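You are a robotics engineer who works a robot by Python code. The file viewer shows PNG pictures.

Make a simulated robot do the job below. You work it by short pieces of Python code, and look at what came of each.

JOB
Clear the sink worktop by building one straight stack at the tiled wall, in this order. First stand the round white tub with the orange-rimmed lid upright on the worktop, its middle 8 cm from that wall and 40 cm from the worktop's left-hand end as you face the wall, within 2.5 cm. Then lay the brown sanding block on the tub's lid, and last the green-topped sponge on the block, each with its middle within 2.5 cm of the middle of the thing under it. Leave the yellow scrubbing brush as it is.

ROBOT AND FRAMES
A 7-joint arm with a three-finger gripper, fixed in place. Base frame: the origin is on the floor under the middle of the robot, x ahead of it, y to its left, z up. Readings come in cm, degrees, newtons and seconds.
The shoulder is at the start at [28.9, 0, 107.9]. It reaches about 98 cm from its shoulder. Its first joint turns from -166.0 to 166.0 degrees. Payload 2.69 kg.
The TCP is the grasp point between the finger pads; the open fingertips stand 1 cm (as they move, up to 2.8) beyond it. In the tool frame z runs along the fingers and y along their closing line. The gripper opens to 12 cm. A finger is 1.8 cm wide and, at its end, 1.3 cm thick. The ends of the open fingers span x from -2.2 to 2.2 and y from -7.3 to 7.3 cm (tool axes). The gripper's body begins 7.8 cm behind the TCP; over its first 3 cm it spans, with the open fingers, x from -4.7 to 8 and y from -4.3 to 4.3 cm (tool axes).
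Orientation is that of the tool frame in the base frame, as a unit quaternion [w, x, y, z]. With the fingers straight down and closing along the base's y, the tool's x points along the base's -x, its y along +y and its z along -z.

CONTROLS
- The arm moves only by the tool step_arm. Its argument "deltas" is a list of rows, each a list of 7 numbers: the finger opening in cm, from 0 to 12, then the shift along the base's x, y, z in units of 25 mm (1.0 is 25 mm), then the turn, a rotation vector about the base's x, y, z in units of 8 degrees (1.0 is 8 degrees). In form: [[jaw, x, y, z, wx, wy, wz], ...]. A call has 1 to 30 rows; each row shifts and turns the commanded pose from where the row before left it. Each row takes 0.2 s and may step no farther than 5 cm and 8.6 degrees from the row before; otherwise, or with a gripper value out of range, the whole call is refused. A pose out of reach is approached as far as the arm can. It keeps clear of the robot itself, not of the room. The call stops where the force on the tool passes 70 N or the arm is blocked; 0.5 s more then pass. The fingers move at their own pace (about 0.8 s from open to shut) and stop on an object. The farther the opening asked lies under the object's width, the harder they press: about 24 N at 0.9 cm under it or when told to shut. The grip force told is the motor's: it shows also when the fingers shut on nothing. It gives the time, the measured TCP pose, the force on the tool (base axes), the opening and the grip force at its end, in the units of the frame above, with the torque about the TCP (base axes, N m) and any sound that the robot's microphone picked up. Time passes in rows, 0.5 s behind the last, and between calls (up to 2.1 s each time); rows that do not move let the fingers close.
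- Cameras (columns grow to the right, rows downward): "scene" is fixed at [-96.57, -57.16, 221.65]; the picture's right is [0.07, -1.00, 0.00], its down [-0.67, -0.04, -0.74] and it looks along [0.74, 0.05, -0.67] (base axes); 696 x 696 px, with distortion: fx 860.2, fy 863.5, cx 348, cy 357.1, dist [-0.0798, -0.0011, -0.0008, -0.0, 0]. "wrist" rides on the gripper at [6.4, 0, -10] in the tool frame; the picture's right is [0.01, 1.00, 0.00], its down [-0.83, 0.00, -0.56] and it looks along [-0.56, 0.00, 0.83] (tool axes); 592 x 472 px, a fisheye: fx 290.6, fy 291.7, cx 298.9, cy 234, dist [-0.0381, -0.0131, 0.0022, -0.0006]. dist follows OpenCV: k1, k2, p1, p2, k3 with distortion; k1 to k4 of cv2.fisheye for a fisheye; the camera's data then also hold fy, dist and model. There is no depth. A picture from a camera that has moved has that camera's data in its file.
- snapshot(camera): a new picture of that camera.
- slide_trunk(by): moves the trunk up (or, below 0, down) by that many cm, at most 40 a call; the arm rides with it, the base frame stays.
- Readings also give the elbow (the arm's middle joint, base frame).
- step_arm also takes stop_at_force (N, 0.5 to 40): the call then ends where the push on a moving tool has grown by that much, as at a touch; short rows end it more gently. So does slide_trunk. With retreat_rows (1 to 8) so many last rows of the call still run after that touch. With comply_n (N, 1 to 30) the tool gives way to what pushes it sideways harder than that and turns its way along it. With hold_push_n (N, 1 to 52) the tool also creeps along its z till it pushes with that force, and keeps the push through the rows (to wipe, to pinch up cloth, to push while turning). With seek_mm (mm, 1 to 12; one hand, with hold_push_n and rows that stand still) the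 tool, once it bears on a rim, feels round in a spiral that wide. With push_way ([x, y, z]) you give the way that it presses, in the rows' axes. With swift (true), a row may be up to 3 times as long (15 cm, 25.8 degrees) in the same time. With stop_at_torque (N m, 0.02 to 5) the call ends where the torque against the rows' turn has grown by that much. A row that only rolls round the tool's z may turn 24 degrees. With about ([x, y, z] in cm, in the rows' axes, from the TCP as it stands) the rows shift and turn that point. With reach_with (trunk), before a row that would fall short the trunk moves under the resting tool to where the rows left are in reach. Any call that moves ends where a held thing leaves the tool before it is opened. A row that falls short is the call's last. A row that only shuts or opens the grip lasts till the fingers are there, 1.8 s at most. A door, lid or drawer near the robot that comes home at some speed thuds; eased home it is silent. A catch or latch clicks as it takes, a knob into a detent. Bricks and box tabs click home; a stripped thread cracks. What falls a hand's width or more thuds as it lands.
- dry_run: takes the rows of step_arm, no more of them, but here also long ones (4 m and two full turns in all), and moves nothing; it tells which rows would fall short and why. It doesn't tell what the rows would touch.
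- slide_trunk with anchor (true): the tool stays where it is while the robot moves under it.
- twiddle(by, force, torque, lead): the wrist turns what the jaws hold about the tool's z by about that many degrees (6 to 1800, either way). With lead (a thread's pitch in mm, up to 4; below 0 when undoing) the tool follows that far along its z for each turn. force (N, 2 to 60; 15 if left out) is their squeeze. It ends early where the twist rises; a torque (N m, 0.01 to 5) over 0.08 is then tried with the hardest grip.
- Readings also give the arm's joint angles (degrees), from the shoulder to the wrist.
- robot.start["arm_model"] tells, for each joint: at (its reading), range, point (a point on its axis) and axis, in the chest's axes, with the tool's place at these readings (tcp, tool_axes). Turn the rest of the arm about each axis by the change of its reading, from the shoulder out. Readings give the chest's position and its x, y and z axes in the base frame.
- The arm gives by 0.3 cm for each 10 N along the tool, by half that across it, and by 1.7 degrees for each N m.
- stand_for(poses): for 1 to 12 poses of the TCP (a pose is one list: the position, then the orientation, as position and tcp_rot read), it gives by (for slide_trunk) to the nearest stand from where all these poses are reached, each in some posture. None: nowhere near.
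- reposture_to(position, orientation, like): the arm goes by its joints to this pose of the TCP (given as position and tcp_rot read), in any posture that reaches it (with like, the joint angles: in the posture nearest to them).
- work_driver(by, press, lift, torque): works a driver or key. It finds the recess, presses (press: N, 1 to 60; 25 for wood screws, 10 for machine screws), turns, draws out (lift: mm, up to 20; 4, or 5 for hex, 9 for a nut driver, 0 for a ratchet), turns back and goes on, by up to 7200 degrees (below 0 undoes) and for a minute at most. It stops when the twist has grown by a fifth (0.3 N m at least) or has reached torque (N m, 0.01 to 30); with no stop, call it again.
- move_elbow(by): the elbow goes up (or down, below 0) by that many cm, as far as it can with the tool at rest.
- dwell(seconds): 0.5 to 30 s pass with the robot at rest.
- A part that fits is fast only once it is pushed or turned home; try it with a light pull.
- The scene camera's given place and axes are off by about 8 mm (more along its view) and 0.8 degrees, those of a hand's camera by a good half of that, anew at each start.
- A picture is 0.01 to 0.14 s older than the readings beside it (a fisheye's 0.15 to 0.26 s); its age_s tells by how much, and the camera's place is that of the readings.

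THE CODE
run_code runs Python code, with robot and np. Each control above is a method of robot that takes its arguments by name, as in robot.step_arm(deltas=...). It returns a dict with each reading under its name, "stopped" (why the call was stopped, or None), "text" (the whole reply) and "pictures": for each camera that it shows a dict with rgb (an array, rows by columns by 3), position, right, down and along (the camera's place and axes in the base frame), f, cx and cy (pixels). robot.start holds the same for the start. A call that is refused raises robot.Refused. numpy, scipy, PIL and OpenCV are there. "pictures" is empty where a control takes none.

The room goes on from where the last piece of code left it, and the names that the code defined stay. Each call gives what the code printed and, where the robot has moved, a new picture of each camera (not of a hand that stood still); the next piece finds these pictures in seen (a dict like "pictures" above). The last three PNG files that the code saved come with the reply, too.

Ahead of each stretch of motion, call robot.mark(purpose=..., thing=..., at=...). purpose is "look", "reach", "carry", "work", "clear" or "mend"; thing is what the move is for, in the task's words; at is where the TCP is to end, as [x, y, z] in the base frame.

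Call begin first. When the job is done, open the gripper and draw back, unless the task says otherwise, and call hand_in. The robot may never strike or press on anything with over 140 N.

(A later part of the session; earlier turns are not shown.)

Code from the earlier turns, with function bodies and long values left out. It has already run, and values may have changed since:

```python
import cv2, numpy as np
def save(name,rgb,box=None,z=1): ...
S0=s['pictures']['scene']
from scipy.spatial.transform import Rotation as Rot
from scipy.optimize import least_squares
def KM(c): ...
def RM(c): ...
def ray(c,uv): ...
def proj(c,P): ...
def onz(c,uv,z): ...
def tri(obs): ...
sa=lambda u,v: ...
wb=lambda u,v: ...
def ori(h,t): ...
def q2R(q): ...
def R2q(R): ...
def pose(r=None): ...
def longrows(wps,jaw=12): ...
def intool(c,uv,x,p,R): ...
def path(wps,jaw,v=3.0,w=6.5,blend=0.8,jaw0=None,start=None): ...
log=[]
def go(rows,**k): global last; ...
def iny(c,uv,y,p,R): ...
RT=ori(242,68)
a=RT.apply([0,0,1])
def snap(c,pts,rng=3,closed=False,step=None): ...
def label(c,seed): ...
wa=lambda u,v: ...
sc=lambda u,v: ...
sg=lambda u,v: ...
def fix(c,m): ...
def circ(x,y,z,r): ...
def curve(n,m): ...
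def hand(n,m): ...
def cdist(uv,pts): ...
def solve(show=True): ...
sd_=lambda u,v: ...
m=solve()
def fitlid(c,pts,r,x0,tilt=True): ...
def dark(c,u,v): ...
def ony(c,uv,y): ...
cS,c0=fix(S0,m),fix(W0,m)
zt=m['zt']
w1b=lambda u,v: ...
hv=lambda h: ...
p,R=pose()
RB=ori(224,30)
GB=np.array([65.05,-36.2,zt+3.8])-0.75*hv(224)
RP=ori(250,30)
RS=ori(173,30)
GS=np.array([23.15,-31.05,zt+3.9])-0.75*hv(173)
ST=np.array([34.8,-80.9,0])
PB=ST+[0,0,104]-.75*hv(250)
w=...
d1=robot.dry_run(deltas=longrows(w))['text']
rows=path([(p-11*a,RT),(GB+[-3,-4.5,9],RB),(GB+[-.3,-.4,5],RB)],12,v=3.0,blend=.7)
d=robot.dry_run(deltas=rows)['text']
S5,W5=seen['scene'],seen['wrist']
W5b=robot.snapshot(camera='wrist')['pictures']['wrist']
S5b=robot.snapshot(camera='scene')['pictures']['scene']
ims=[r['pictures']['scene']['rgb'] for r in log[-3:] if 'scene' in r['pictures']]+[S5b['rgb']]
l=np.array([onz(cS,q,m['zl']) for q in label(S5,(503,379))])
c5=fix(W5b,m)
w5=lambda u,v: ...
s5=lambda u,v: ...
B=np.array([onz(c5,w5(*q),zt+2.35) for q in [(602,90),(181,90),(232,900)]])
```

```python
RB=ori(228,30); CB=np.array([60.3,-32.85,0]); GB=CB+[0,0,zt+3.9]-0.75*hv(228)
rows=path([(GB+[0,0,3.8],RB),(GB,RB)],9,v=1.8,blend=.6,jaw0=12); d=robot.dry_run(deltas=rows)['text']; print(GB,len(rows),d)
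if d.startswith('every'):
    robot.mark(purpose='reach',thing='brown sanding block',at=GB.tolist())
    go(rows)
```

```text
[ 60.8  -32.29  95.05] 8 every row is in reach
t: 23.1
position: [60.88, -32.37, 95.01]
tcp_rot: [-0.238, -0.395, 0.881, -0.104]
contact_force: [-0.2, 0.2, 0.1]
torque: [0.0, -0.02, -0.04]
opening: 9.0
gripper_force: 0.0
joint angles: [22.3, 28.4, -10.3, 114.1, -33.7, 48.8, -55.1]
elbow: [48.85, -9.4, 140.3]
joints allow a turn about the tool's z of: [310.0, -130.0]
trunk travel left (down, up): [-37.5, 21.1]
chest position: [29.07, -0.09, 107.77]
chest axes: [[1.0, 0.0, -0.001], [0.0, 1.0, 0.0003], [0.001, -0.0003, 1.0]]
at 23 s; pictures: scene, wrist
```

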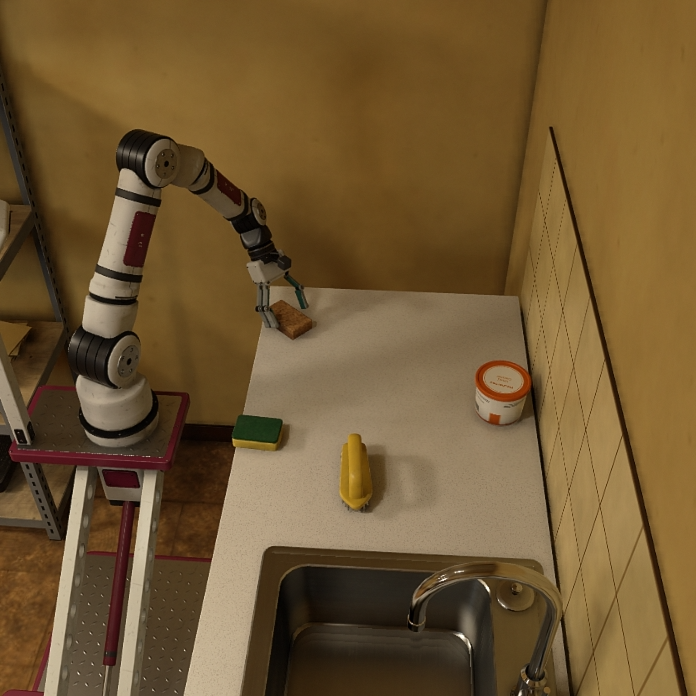

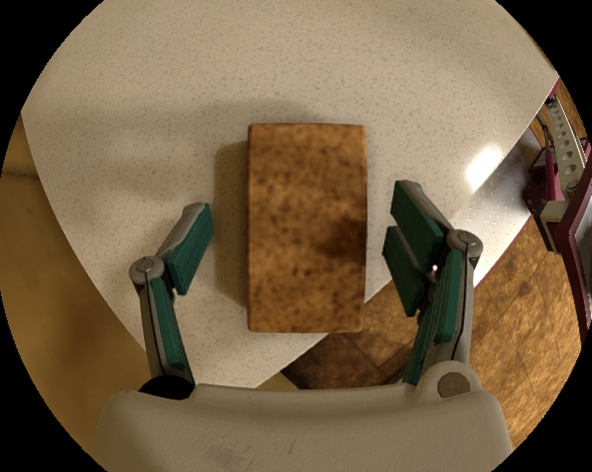

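```python
dd=((0.2*RB.apply([0,1,0])+[0,0,-.1])/2.5).tolist()
go([[7.4,*dd,0,0,0],[5.4,0,0,0,0,0,0],[5.4,0,0,0,0,0,0]])
```

```text
t: 24.0
position: [60.89, -32.23, 95.03]
tcp_rot: [-0.237, -0.397, 0.88, -0.107]
contact_force: [0.9, 0.3, 2.7]
mean force: [0.28, -0.25, 1.05]
torque: [-0.02, 0.07, -0.04]
opening: 6.17
gripper_force: 18.9
joint angles: [22.3, 28.4, -10.4, 114.5, -33.8, 48.5, -55.0]
elbow: [48.75, -9.05, 140.64]
joints allow a turn about the tool's z of: [310.0, -130.0]
trunk travel left (down, up): [-37.5, 21.1]
chest position: [29.06, -0.09, 107.78]
chest axes: [[1.0, 0.0, -0.0009], [0.0, 1.0, 0.0002], [0.0009, -0.0002, 1.0]]
at 24 s; pictures: scene, wrist
```

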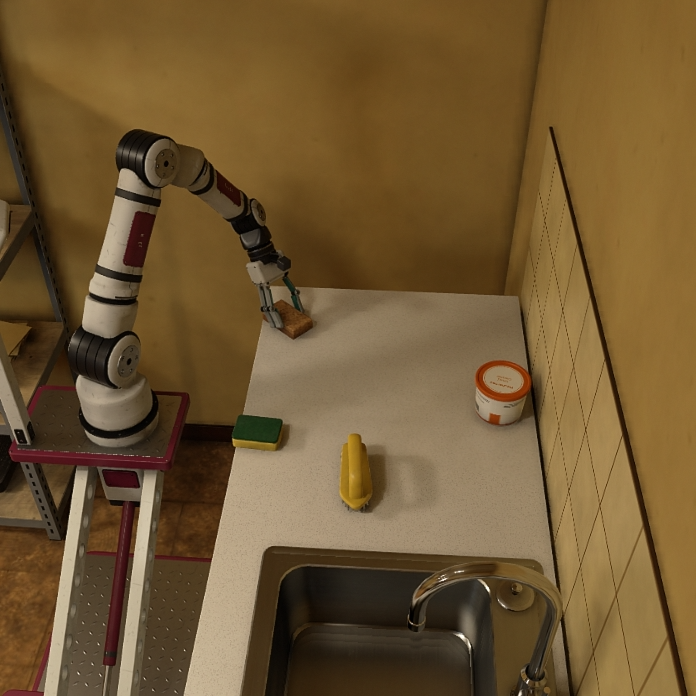

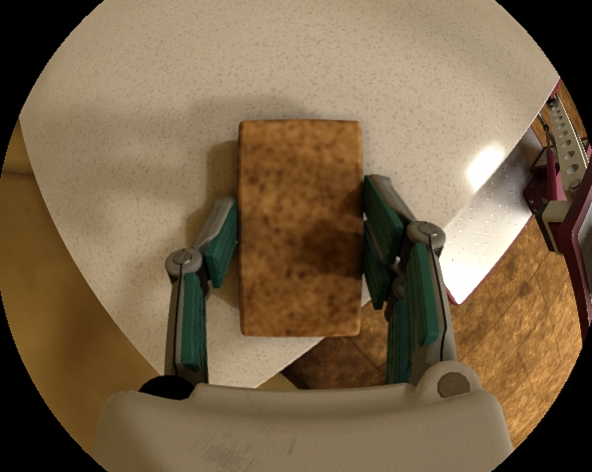

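```python
pgb,Rgb=pose(); W6=seen['wrist']; c6=fix(W6,m)
def fitrect(c,edges,L,Wd,x0):
    c=fix(c,m); s=np.linspace(-.6,.6,41)
    def res(x):
        R=Rot.from_euler('ZYX',x[3:],degrees=True); r=[x[4:]/3]
        for k,pts in edges.items():
            C={'f':np.c_[L/2+0*s,Wd*s,0*s],'b':np.c_[-L/2+0*s,Wd*s,0*s],'l':np.c_[L*s,Wd/2+0*s,0*s],'r':np.c_[L*s,-Wd/2+0*s,0*s]}[k]
            r.append(cdist(proj(c,R.apply(C)+x[:3]),pts)/.5)
        return np.concatenate(r)
    o=least_squares(res,[*x0,0,0]); return o.x,o.fun.std().round(2)
BE={'f':[(255,121),(300,120),(345,121)],'b':[(255,336),(300,337),(345,336)],'l':[(238.5,135),(237.5,180),(239,290),(240,322)],'r':[(362,135),(363,165),(360,322)]}
xb,e=fitrect(W6,{k:snap(W6,v,2) for k,v in BE.items()},11,6.25,[60.3,-32.8,93.6,228]); print(xb,e)
CT=np.array([34.73,-80.85,0]); offb=(RP*Rgb.inv()).apply(xb[:3]-pgb)*[1,1,0]
PB=CT-offb+[0,0,pgb[2]+m['zr']-zt]
rows=path([(pgb+[0,0,3],RB),(pgb+[-6,-11,12],ori(232,30)),(PB+[2.5,5,5],RP),(PB+[0,0,4],RP),(PB+[0,0,1.6],RP)],5.4,v=3.2,blend=.7); d=robot.dry_run(deltas=rows)['text']; print(PB,len(rows),d)
if d.startswith('every'):
    robot.mark(purpose='carry',thing='brown sanding block',at=PB.tolist())
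    go(rows)
```

```text
[ 60.55 -32.73  93.66 228.73   0.96   0.35] 1.4
[ 34.87 -80.27 104.11] 22 every row is in reach
t: 29.5
position: [34.8, -80.29, 105.62]
tcp_rot: [-0.211, -0.552, 0.793, -0.146]
contact_force: [0.6, 0.3, -0.3]
torque: [0.0, -0.01, 0.0]
opening: 6.17
gripper_force: 19.2
joint angles: [81.5, 56.7, -1.4, 39.6, -14.8, 58.0, -146.7]
elbow: [34.47, -34.32, 126.19]
joints allow a turn about the tool's z of: [340.0, -30.0]
trunk travel left (down, up): [-37.5, 21.1]
chest position: [29.04, -0.04, 107.68]
chest axes: [[1.0, 0.0, -0.0007], [0.0, 1.0, 0.0012], [0.0007, -0.0012, 1.0]]
at 29 s; pictures: scene, wrist
```

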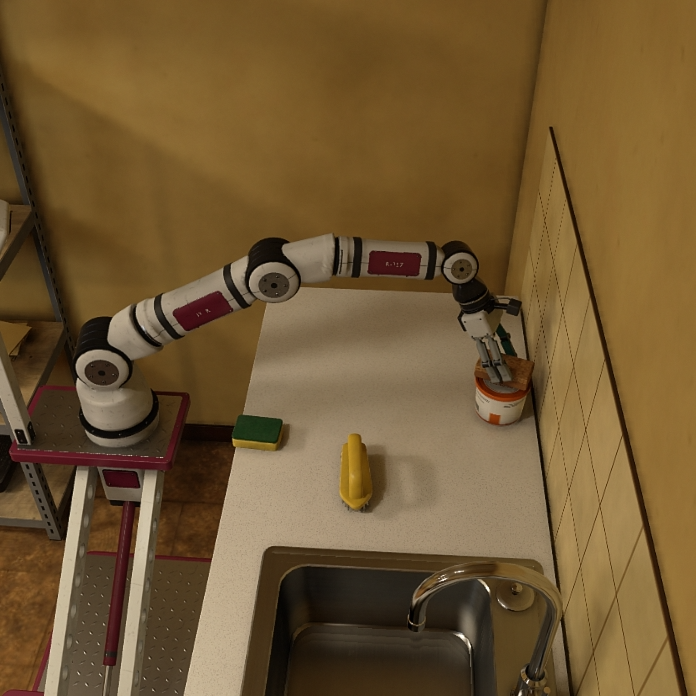

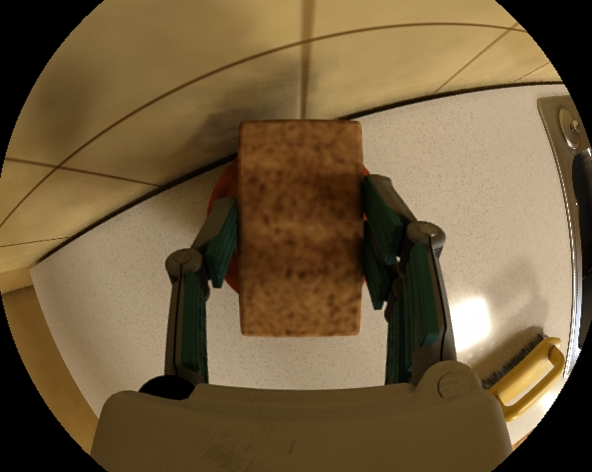

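```python
W7=seen['wrist']; c7=fix(W7,m); p7,R7=pose()
pts=np.vstack([snap(W7,[(234,161),(222,175),(212,193),(207,212)],2),snap(W7,[(227,282),(232,288),(236,292)],1.5),snap(W7,[(365,167),(367,170),(369,173)],1.5)])
Q=np.array([onz(c7,q,m['zr']) for q in pts]); o=least_squares(lambda x:np.linalg.norm(Q[:,:2]-x,axis=1)-m['rr'],CT[:2]); print('lid',o.x,o.fun)
xb2,e=fitrect(W7,{k:snap(W6,v,2) for k,v in BE.items()},11,6.25,[34.8,-80.8,104,250]); print('block',xb2)
print('worktop corner',onz(c7,(30,270),zt),onz(c7,(60,350),zt))
err=o.x-xb2[:2]; print(err)
if np.linalg.norm(err)<.8:
    robot.mark(purpose='carry',thing='brown sanding block',at=PB.tolist())
    rows=[[5.4,float(err[0]*f/2.5),float(err[1]*f/2.5),dz/2.5,0,0,0] for f,dz in [(.4,-.45),(.4,-.45),(.2,-.3),(0,-.2),(0,-.15),(0,-.12)]+[(0,-.1)]*8]
    go(rows,stop_at_force=3)
    save('c.png',robot.snapshot(camera='scene')['pictures']['scene']['rgb'],(440,310,570,440),6)
```

```text
lid [ 34.96 -81.02] [ 0.03 -0.01  0.01  0.04  0.11  0.12  0.12  0.11  0.13  0.13]
block [ 34.67 -80.83 104.47 250.01   1.27   0.45]
worktop corner [ 75.13 -88.57  91.15] [ 74.91 -75.68  91.15]
[ 0.29 -0.19]
t: 31.1
position: [35.15, -80.55, 104.2]
tcp_rot: [-0.211, -0.552, 0.793, -0.146]
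contact_force: [1.0, 0.6, 0.5]
torque: [-0.08, 0.03, 0.0]
opening: 6.17
gripper_force: 19.3
joint angles: [81.1, 57.3, -1.6, 40.5, -15.1, 56.4, -145.9]
elbow: [34.26, -34.66, 125.7]
joints allow a turn about the tool's z of: [340.0, -30.0]
trunk travel left (down, up): [-37.5, 21.1]
chest position: [29.04, -0.04, 107.68]
chest axes: [[1.0, 0.0, -0.0007], [0.0, 1.0, 0.0012], [0.0007, -0.0012, 1.0]]
stopped in row 6: the force on the tool changed by as much as was asked; the commanded pose now lies on the row's line, as far along as the tool got
at 31 s; pictures: scene, wrist, c.png
```

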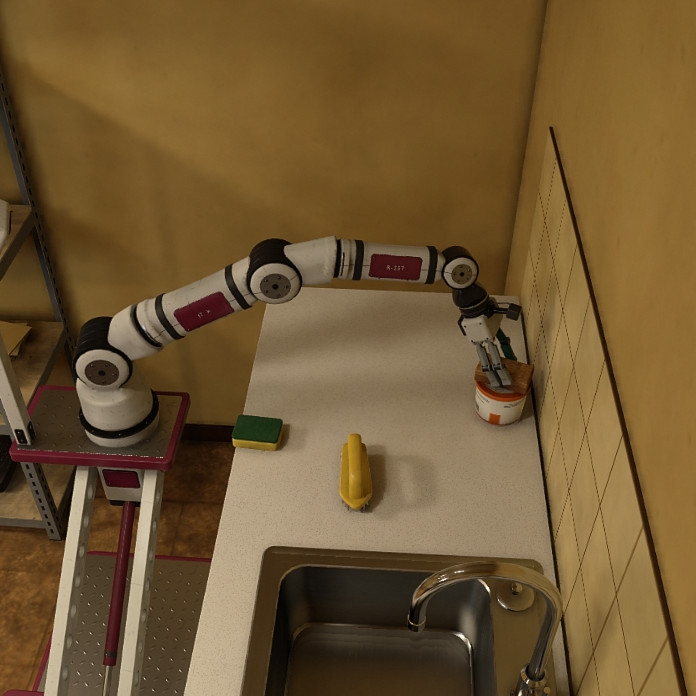

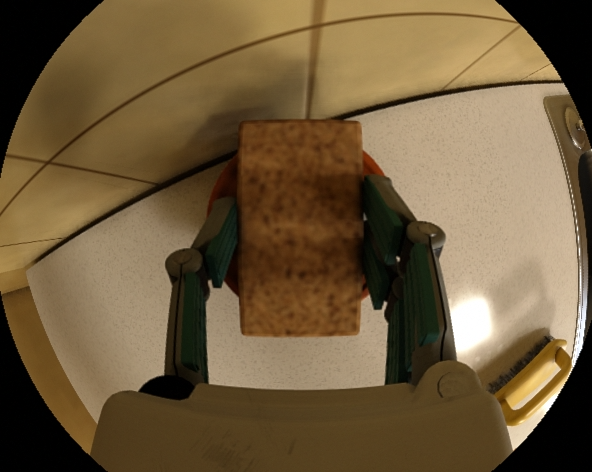

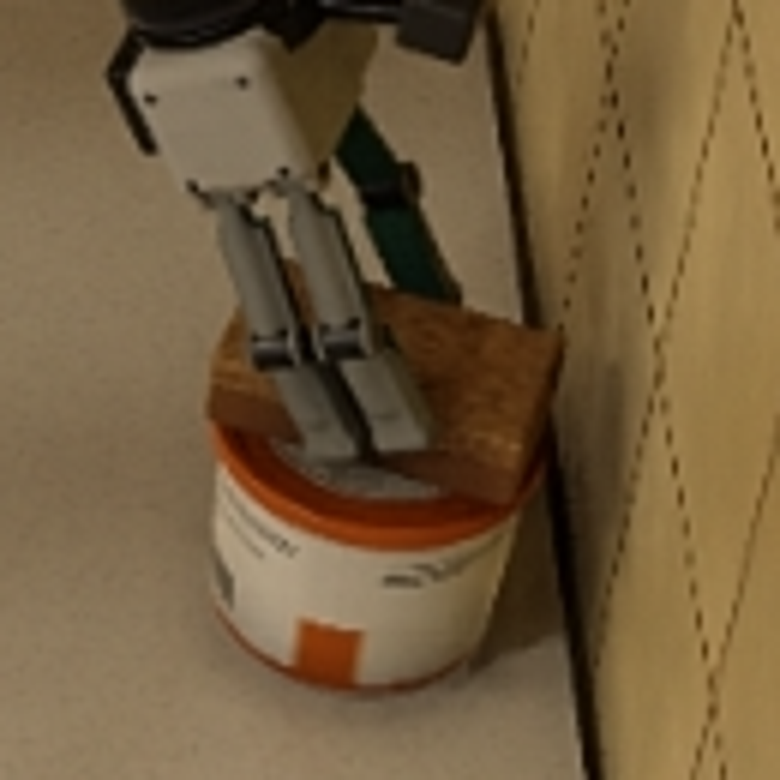

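```python
p,R=pose(); pblock=p.copy(); GS=np.array([23.15,-31.05,zt+3.7])-0.4*hv(173)
up=p+[.5,2,5]
r1=path([(up,RP)],10,v=2.4,jaw0=8.6)
r2=path([(GS+[1,-5,9.5],RS),(GS+[0,0,5],RS)],12,v=3.2,blend=.7,jaw0=10,start=(up,RP))
for i,r in enumerate(r2): r[0]=min(12,10.5+.5*i)
d=robot.dry_run(deltas=r1+r2)['text']; print(len(r1),len(r2),d)
if d.startswith('every'):
    robot.mark(purpose='clear',thing='brown sanding block',at=up.tolist())
    go([[8.6,0,0,0,0,0,0]]+r1)
    robot.mark(purpose='reach',thing='green-topped sponge',at=GS.tolist())
    go(r2)
```

```text
5 18 every row is in reach
t: 33.0
position: [35.66, -78.37, 109.19]
tcp_rot: [-0.212, -0.554, 0.792, -0.145]
contact_force: [-0.1, -0.1, -0.1]
torque: [-0.02, 0.0, 0.03]
opening: 10.03
gripper_force: 0.1
joint angles: [80.4, 51.6, -1.5, 43.8, -15.2, 59.1, -146.0]
elbow: [34.52, -32.81, 129.26]
joints allow a turn about the tool's z of: [340.0, -30.0]
trunk travel left (down, up): [-37.5, 21.1]
chest position: [29.04, -0.04, 107.67]
chest axes: [[1.0, 0.0, -0.0007], [0.0, 1.0, 0.0012], [0.0007, -0.0012, 1.0]]
t: 37.7
position: [23.38, -31.09, 99.88]
tcp_rot: [-0.258, 0.058, 0.964, 0.016]
contact_force: [1.4, -0.6, 0.0]
torque: [-0.02, -0.02, 0.0]
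opening: 12.0
gripper_force: 0.1
joint angles: [49.9, 9.3, -31.8, 135.7, -32.1, 49.6, -50.8]
elbow: [33.54, -8.59, 145.9]
joints allow a turn about the tool's z of: [340.0, -120.0]
trunk travel left (down, up): [-37.5, 21.1]
chest position: [29.0, -0.03, 107.67]
chest axes: [[1.0, 0.0, -0.0007], [0.0, 1.0, 0.0004], [0.0007, -0.0004, 1.0]]
at 38 s; pictures: scene, wrist
```

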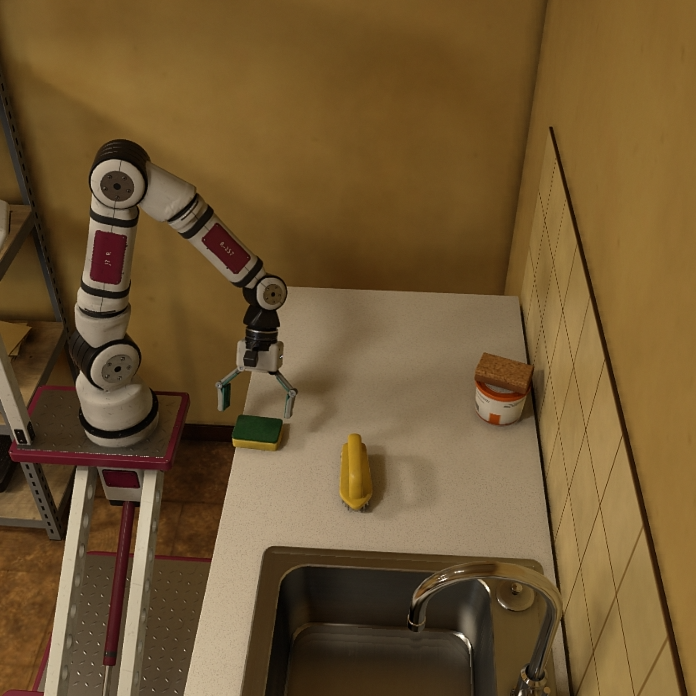

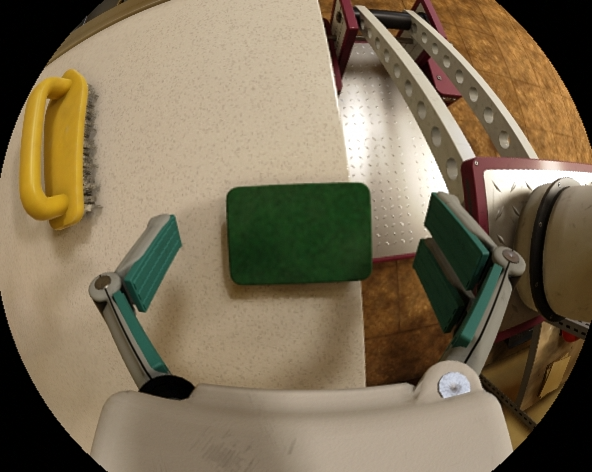

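```python
W8,S8=seen['wrist'],seen['scene']; c8=fix(W8,m)
SE={'f':[(245,186),(300,184),(355,182)],'b':[(248,285),(300,284),(355,281)],'l':[(226.5,200),(227.5,235),(230,270)],'r':[(370.5,197),(372,230),(372,265)]}
Q={k:np.array([onz(c8,q,zt+3.1) for q in snap(W8,v,2)]) for k,v in SE.items()}
ang=lambda d:np.degrees(np.arctan2(d[1],d[0]))%360
hs=np.mean([ang(Q['f'][2]-Q['f'][0])+90,ang(Q['b'][2]-Q['b'][0])+90,ang(Q['l'][0]-Q['l'][2]),ang(Q['r'][0]-Q['r'][2])])
u,v=hv(hs),hv(hs+90); f,b,l,r=[(Q[k]@n).mean() for k,n in zip('fblr',(u,u,v,v))]; CS=u*(f+b)/2+v*(l+r)/2; print(hs,CS,f-b,l-r)
RS=ori(hs,30); GS=CS+[0,0,zt+3.7]-.4*u
rows=path([(GS,RS)],12,v=1.8); d=robot.dry_run(deltas=rows)['text']; print(GS,len(rows),d)
if d.startswith('every') and abs(hs-175)<4 and np.linalg.norm(CS[:2]-[23.15,-31.05])<.8:
    robot.mark(purpose='reach',thing='green-topped sponge',at=GS.tolist())
    JS=round(float(l-r)-.7,1)
    go(rows+[[12,0,0,0,0,0,0],[JS,0,0,0,0,0,0],[JS,0,0,0,0,0,0]])
save('c.png',S8['rgb'],(440,310,570,440),6)
```

```text
175.31806397660796 [ 23.45 -31.13   0.  ] 6.402170793367645 9.32472024616985
[ 23.85 -31.17  94.85] 5 every row is in reach
t: 39.7
position: [23.86, -31.05, 94.8]
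tcp_rot: [-0.26, 0.038, 0.965, 0.009]
contact_force: [1.2, 0.3, 2.5]
mean force: [0.36, -0.14, 1.26]
torque: [0.01, 0.0, 0.03]
opening: 8.69
gripper_force: 3.3
joint angles: [50.0, 16.9, -31.3, 138.8, -33.7, 39.2, -47.4]
elbow: [37.01, -12.23, 144.63]
joints allow a turn about the tool's z of: [330.0, -130.0]
trunk travel left (down, up): [-37.5, 21.1]
chest position: [29.0, -0.03, 107.68]
chest axes: [[1.0, 0.0, -0.0007], [0.0, 1.0, 0.0003], [0.0007, -0.0003, 1.0]]
at 40 s; pictures: scene, wrist, c.png
```

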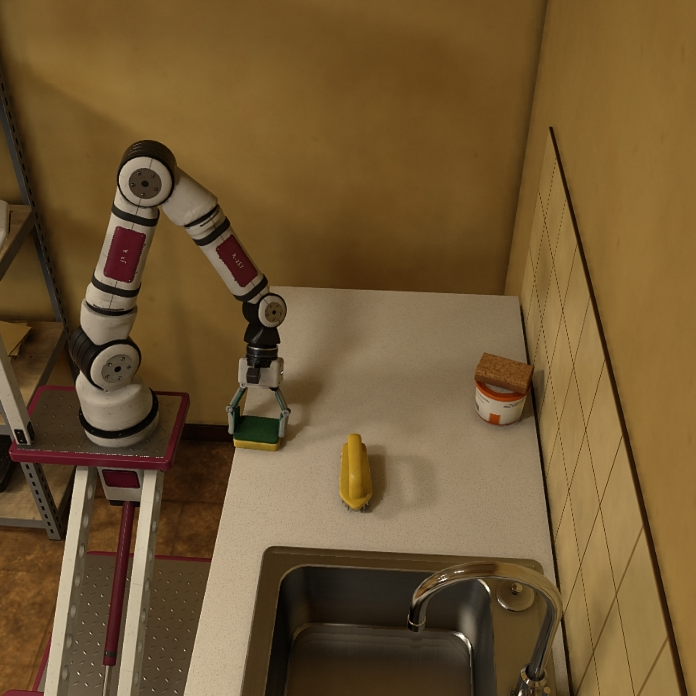

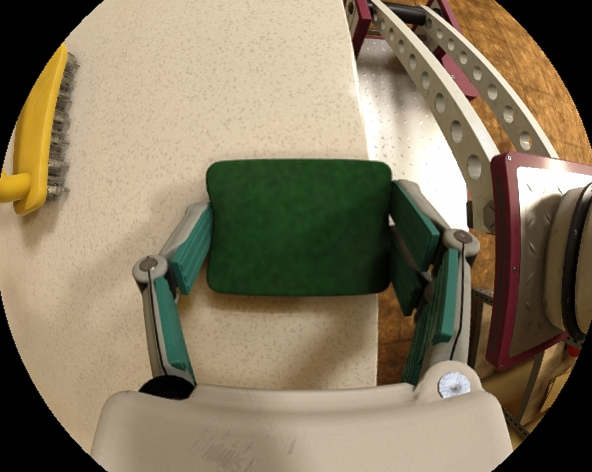

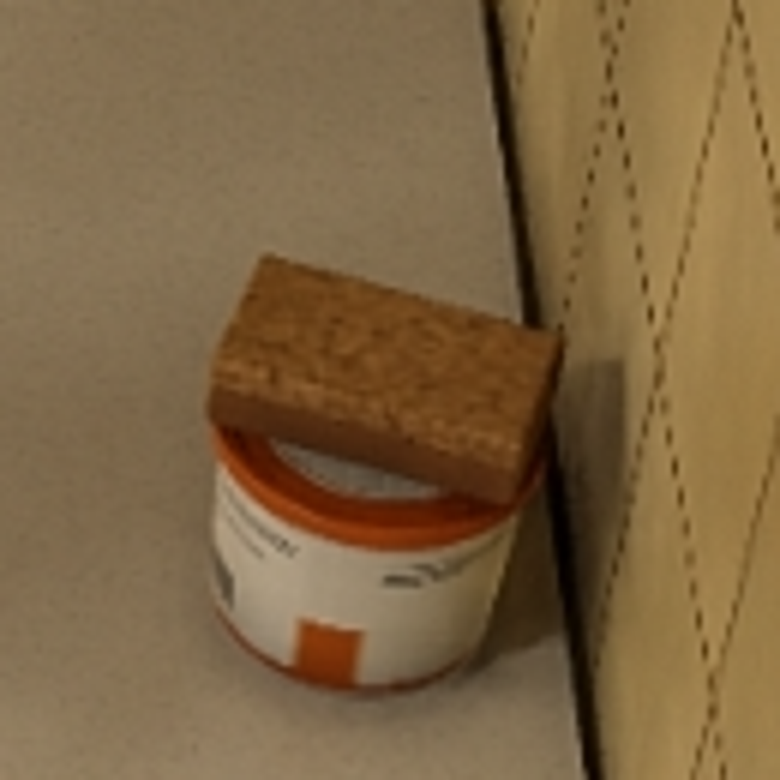

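```python
pgs,Rgs=pose(); W9=seen['wrist']; c9=fix(W9,m)
SE9={'f':[(230,160),(300,159),(370,161)],'b':[(230,295),(300,296),(370,294)],'l':[(207,175),(207,190),(207,280)],'r':[(392,175),(392,185),(391,280)]}
Q={k:np.array([onz(c9,q,zt+3.1) for q in snap(W9,vv,2)]) for k,vv in SE9.items()}
f,b,l,r=[(Q[k]@n).mean() for k,n in zip('fblr',(u,u,v,v))]; CS9=u*(f+b)/2+v*(l+r)/2; print(CS9,f-b,l-r)
s8=lambda u,v:(440+(u+.5)/6-.5,310+(v+.5)/6-.5)
B=np.array([onz(cS,s8(*q),102.7) for q in [(264,252),(568,333),(521,462),(207,376)]]); print('block by scene camera',B.mean(0))
CBk=(xb2[:3]+pblock-p7)*[1,1,0]; print(CBk)
CBk=(CBk+B.mean(0)*[1,1,0])/2
PS=CBk-(RP*Rgs.inv()).apply((CS9-pgs)*[1,1,0])*[1,1,0]+[0,0,pgs[2]+102.75-zt]
rows=path([(pgs+[0,0,3.5],RS),(pgs+[2.5,-9,13],ori(190,30)),(PS+[0,5,5],ori(248,30)),(PS+[0,0,3.8],RP),(PS+[0,0,1.5],RP)],8.3,v=3.2,blend=.7); d=robot.dry_run(deltas=rows)['text']; print(PS,len(rows),d)
if d.startswith('every'):
    robot.mark(purpose='carry',thing='green-topped sponge',at=PS.tolist())
    go(rows)
    save('c.png',robot.snapshot(camera='scene')['pictures']['scene']['rgb'],(440,300,570,440),6)
```

```text
[ 23.33 -31.17   0.  ] 6.441509165422573 8.947304225326725
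block by scene camera [ 35.04 -80.84 102.7 ]
[ 35.02 -81.09   0.  ]
[ 35.06 -80.42 106.4 ] 22 every row is in reach
t: 45.2
position: [35.19, -80.44, 107.84]
tcp_rot: [-0.21, -0.552, 0.794, -0.147]
contact_force: [-0.3, 0.5, -0.2]
torque: [0.01, 0.02, 0.04]
opening: 8.42
gripper_force: 2.3
joint angles: [80.6, 57.3, -3.9, 34.6, -11.6, 62.1, -148.5]
elbow: [34.45, -34.46, 125.89]
joints allow a turn about the tool's z of: [340.0, -30.0]
trunk travel left (down, up): [-37.5, 21.1]
chest position: [29.04, -0.11, 107.7]
chest axes: [[1.0, 0.0, -0.0007], [0.0, 1.0, 0.0012], [0.0007, -0.0012, 1.0]]
at 45 s; pictures: scene, wrist, c.png
```

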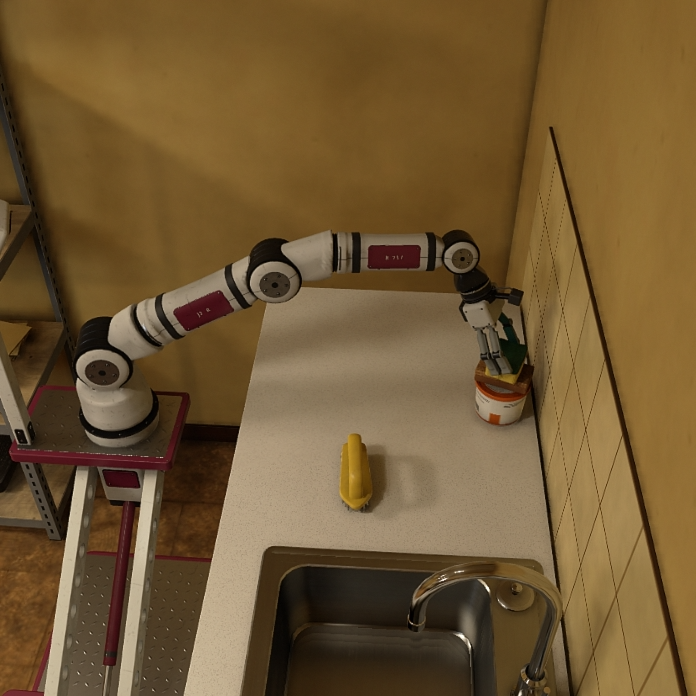

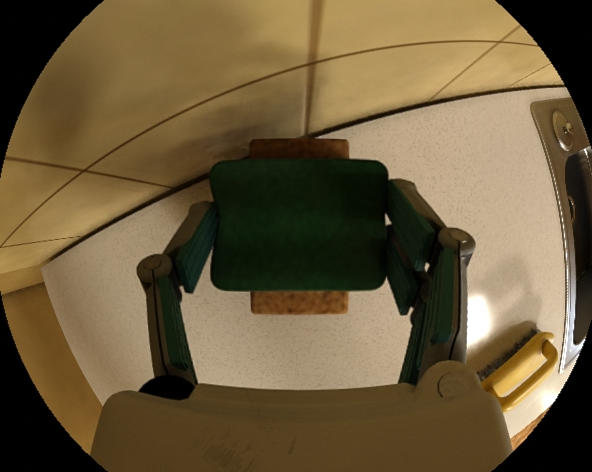

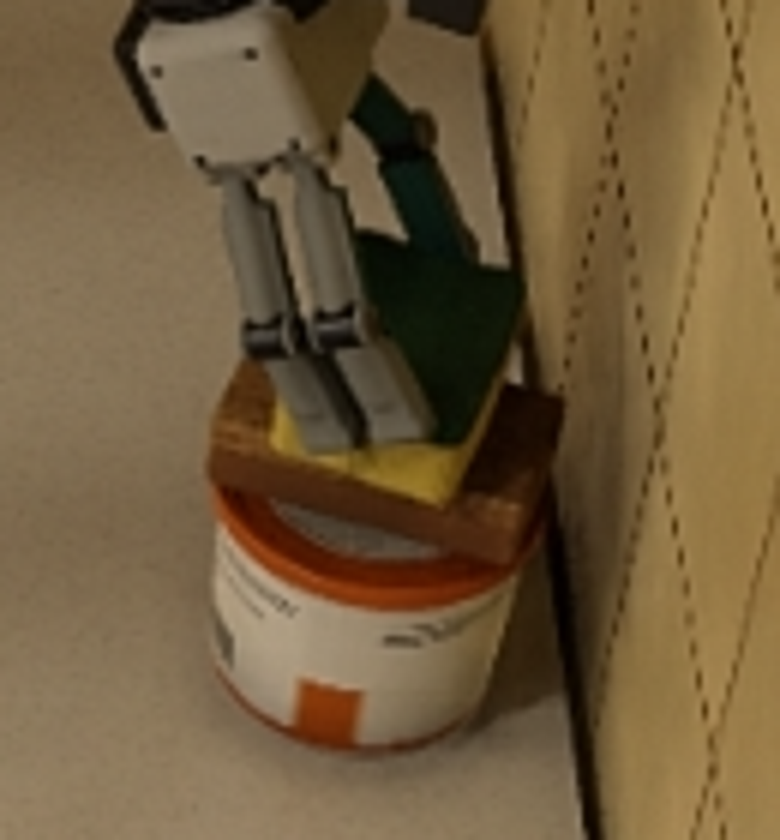

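```python
robot.mark(purpose='carry',thing='green-topped sponge',at=PS.tolist())
go([[8.3,0,0,dz/2.5,0,0,0] for dz in (-.45,-.45,-.3,-.2,-.12)],stop_at_force=3)
save('c.png',robot.snapshot(camera='scene')['pictures']['scene']['rgb'],(440,300,570,440),6)
```

```text
t: 46.5
position: [35.07, -80.34, 107.16]
tcp_rot: [-0.209, -0.552, 0.794, -0.147]
contact_force: [-0.5, 0.5, 2.3]
torque: [-0.03, 0.02, 0.01]
opening: 8.44
gripper_force: 3.2
joint angles: [80.5, 57.4, -3.9, 35.4, -11.7, 61.2, -148.3]
elbow: [34.33, -34.47, 125.8]
joints allow a turn about the tool's z of: [340.0, -30.0]
trunk travel left (down, up): [-37.5, 21.1]
chest position: [29.04, -0.1, 107.7]
chest axes: [[1.0, 0.0, -0.0007], [0.0, 1.0, 0.0011], [0.0007, -0.0011, 1.0]]
stopped in row 4: the force on the tool changed by as much as was asked; the commanded pose now lies on the row's line, as far along as the tool got
at 46 s; pictures: scene, wrist, c.png
```

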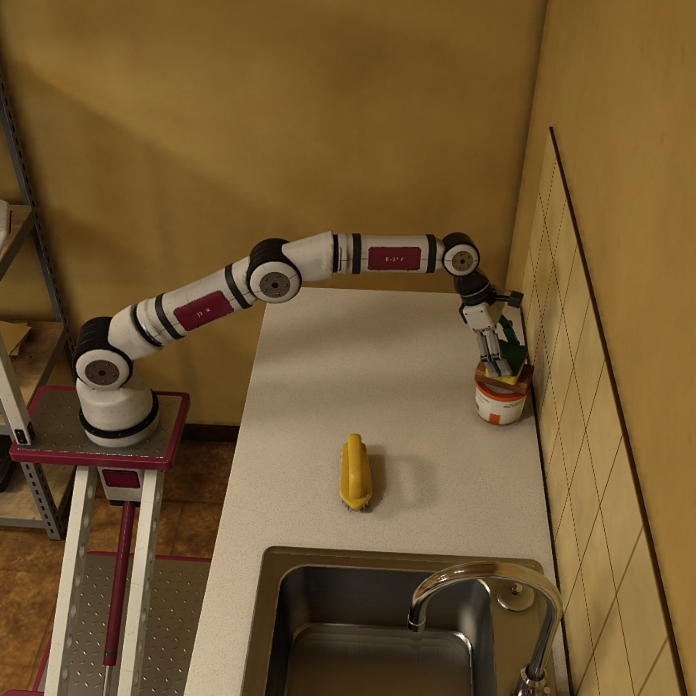

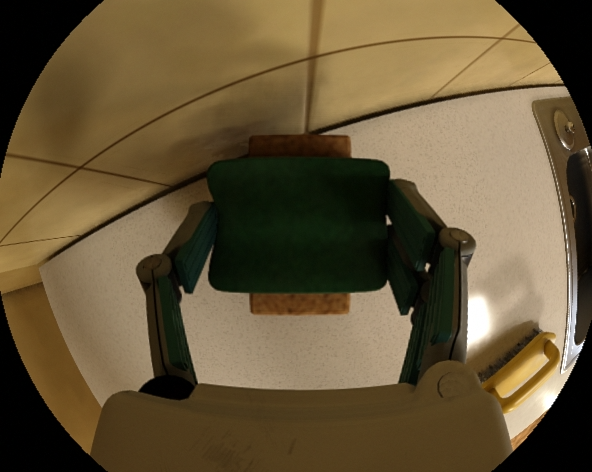

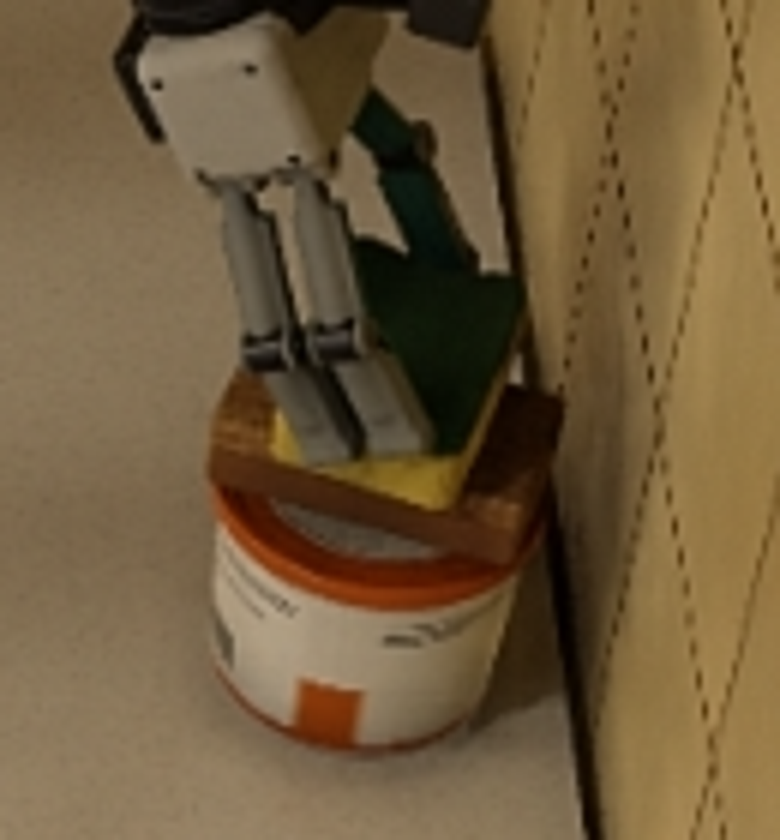

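```python
p,R=pose(); end=p+[2.5,9,13]
rows=[[j,0,0,0,0,0,0] for j in (8.9,9.6,12)]+path([(p+[.4,1.6,4],RP),(end,RP)],12,v=2.6); d=robot.dry_run(deltas=rows)['text']; print(d)
if d.startswith('every'):
    robot.mark(purpose='clear',thing='green-topped sponge',at=end.tolist())
    go(rows)
    SF=robot.snapshot(camera='scene')['pictures']['scene']; WF=robot.snapshot(camera='wrist')['pictures']['wrist']
    save('c.png',SF['rgb'],(440,300,570,440),6); save('b.png',WF['rgb'],(210,60,370,210),6)
```

```text
every row is in reach
t: 49.8
position: [37.6, -71.46, 120.27]
tcp_rot: [-0.215, -0.555, 0.79, -0.148]
contact_force: [0.7, 0.0, -0.2]
torque: [0.0, -0.02, 0.0]
opening: 12.0
gripper_force: 0.1
joint angles: [75.9, 37.1, -4.8, 52.7, -13.6, 64.6, -146.2]
elbow: [35.32, -25.74, 136.8]
joints allow a turn about the tool's z of: [340.0, -30.0]
trunk travel left (down, up): [-37.5, 21.1]
chest position: [29.04, -0.09, 107.69]
chest axes: [[1.0, 0.0, -0.0007], [0.0, 1.0, 0.001], [0.0007, -0.001, 1.0]]
at 50 s; pictures: scene, wrist, c.png, b.png
```

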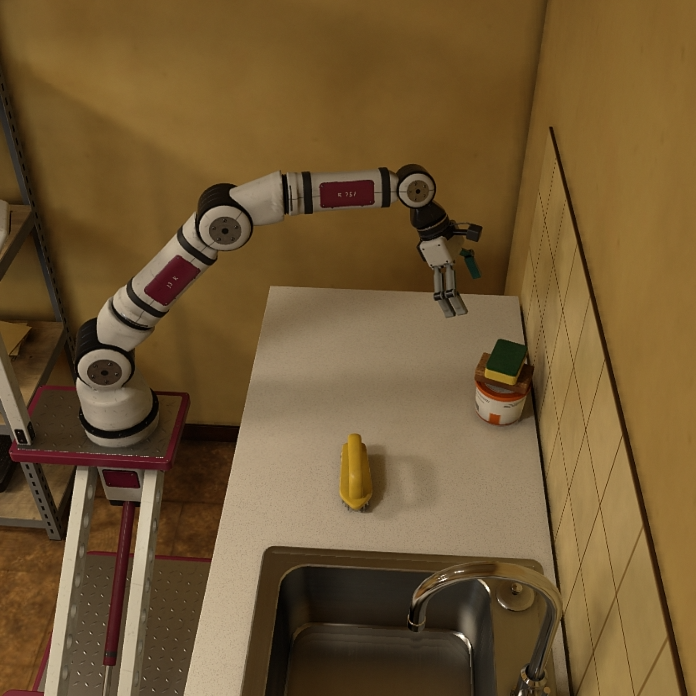

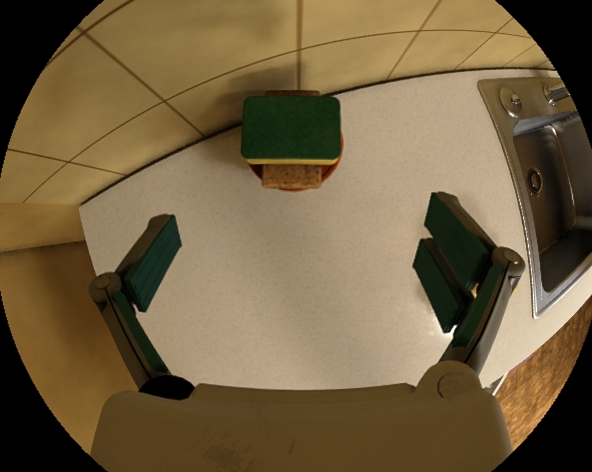

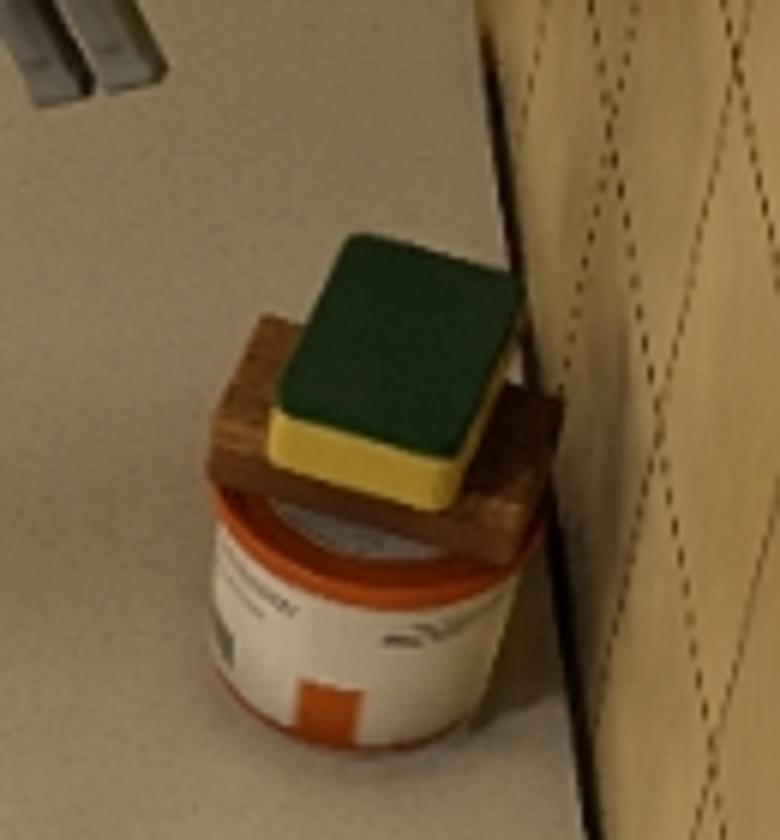

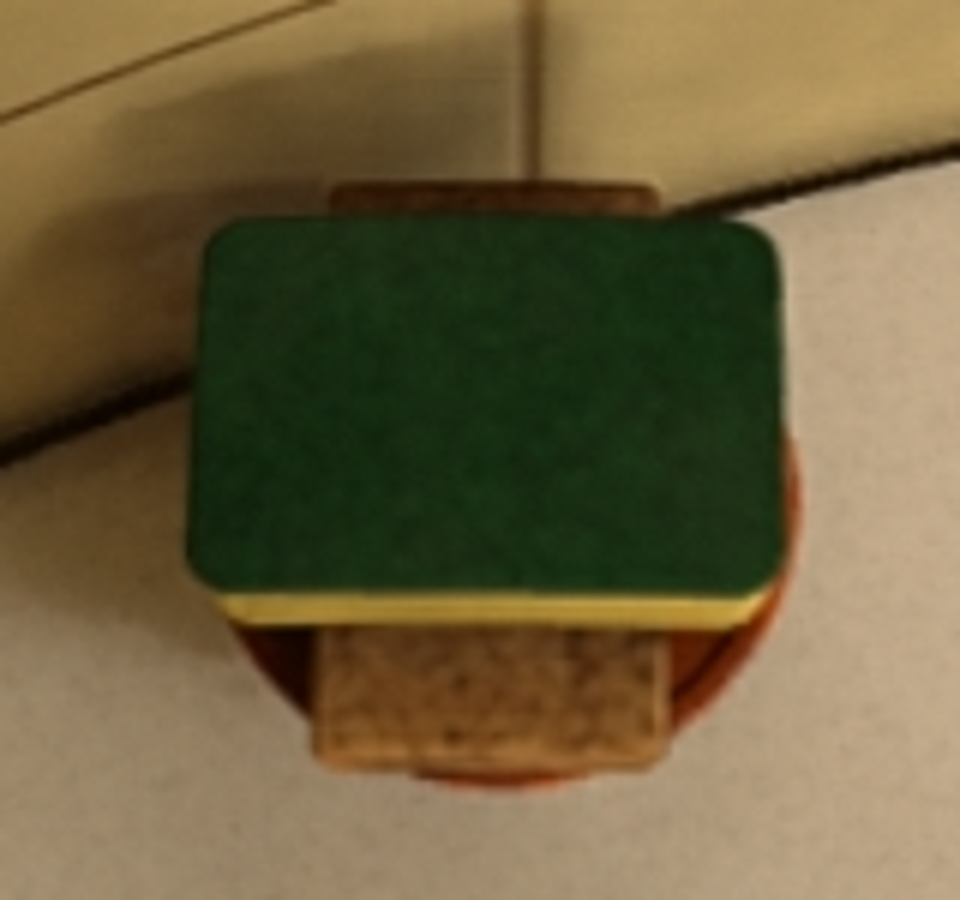

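```python
cF=fix(WF,m); wf=lambda u,v:(210+(u+.5)/6-.5,60+(v+.5)/6-.5)
sp=np.mean([onz(cF,wf(*q),105.8) for q in [(204,216),(778,220),(788,587),(183,583)]],0)
bl=np.mean([onz(cF,wf(*q),102.6) for q in [(327,182),(660,184),(672,756),(308,754)]],0)
Q=np.array([onz(cF,wf(*q),m['zr']) for q in [(803,500),(790,595),(750,675),(690,735),(240,645),(290,722)]]); tb=least_squares(lambda x:np.linalg.norm(Q[:,:2]-x,axis=1)-m['rr'],CT[:2]).x
cn=onz(cF,(79,207),zt); print('tub',tb,'block',bl,'sponge',sp,'corner',cn)
print('from end',cn[0]-tb[0],'from wall',tb[1]+88.95,'block off',np.linalg.norm(bl[:2]-tb),'sponge off',np.linalg.norm((sp-bl)[:2]))
g=lambda c:cv2.cvtColor(c['rgb'][420:530,320:390],cv2.COLOR_RGB2GRAY).astype(np.float32)
print('brush shift px',cv2.phaseCorrelate(g(S0),g(SF)))
```

```text
tub [ 35.03 -80.59] block [ 35.07 -81.09 102.6 ] sponge [ 35.03 -81.25 105.8 ] corner [ 74.99 -88.57  91.15]
from end 39.961269669623675 from wall 8.36213835811742 block off 0.5057999243553443 sponge off 0.16794400854943758
brush shift px ((-0.0018317993600618365, 0.0038032892263686335), 0.9945477536707013)
at 50 s; pictures: none, as the robot has not moved
```

Request:
hand_in()

```text
Handed in.
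```

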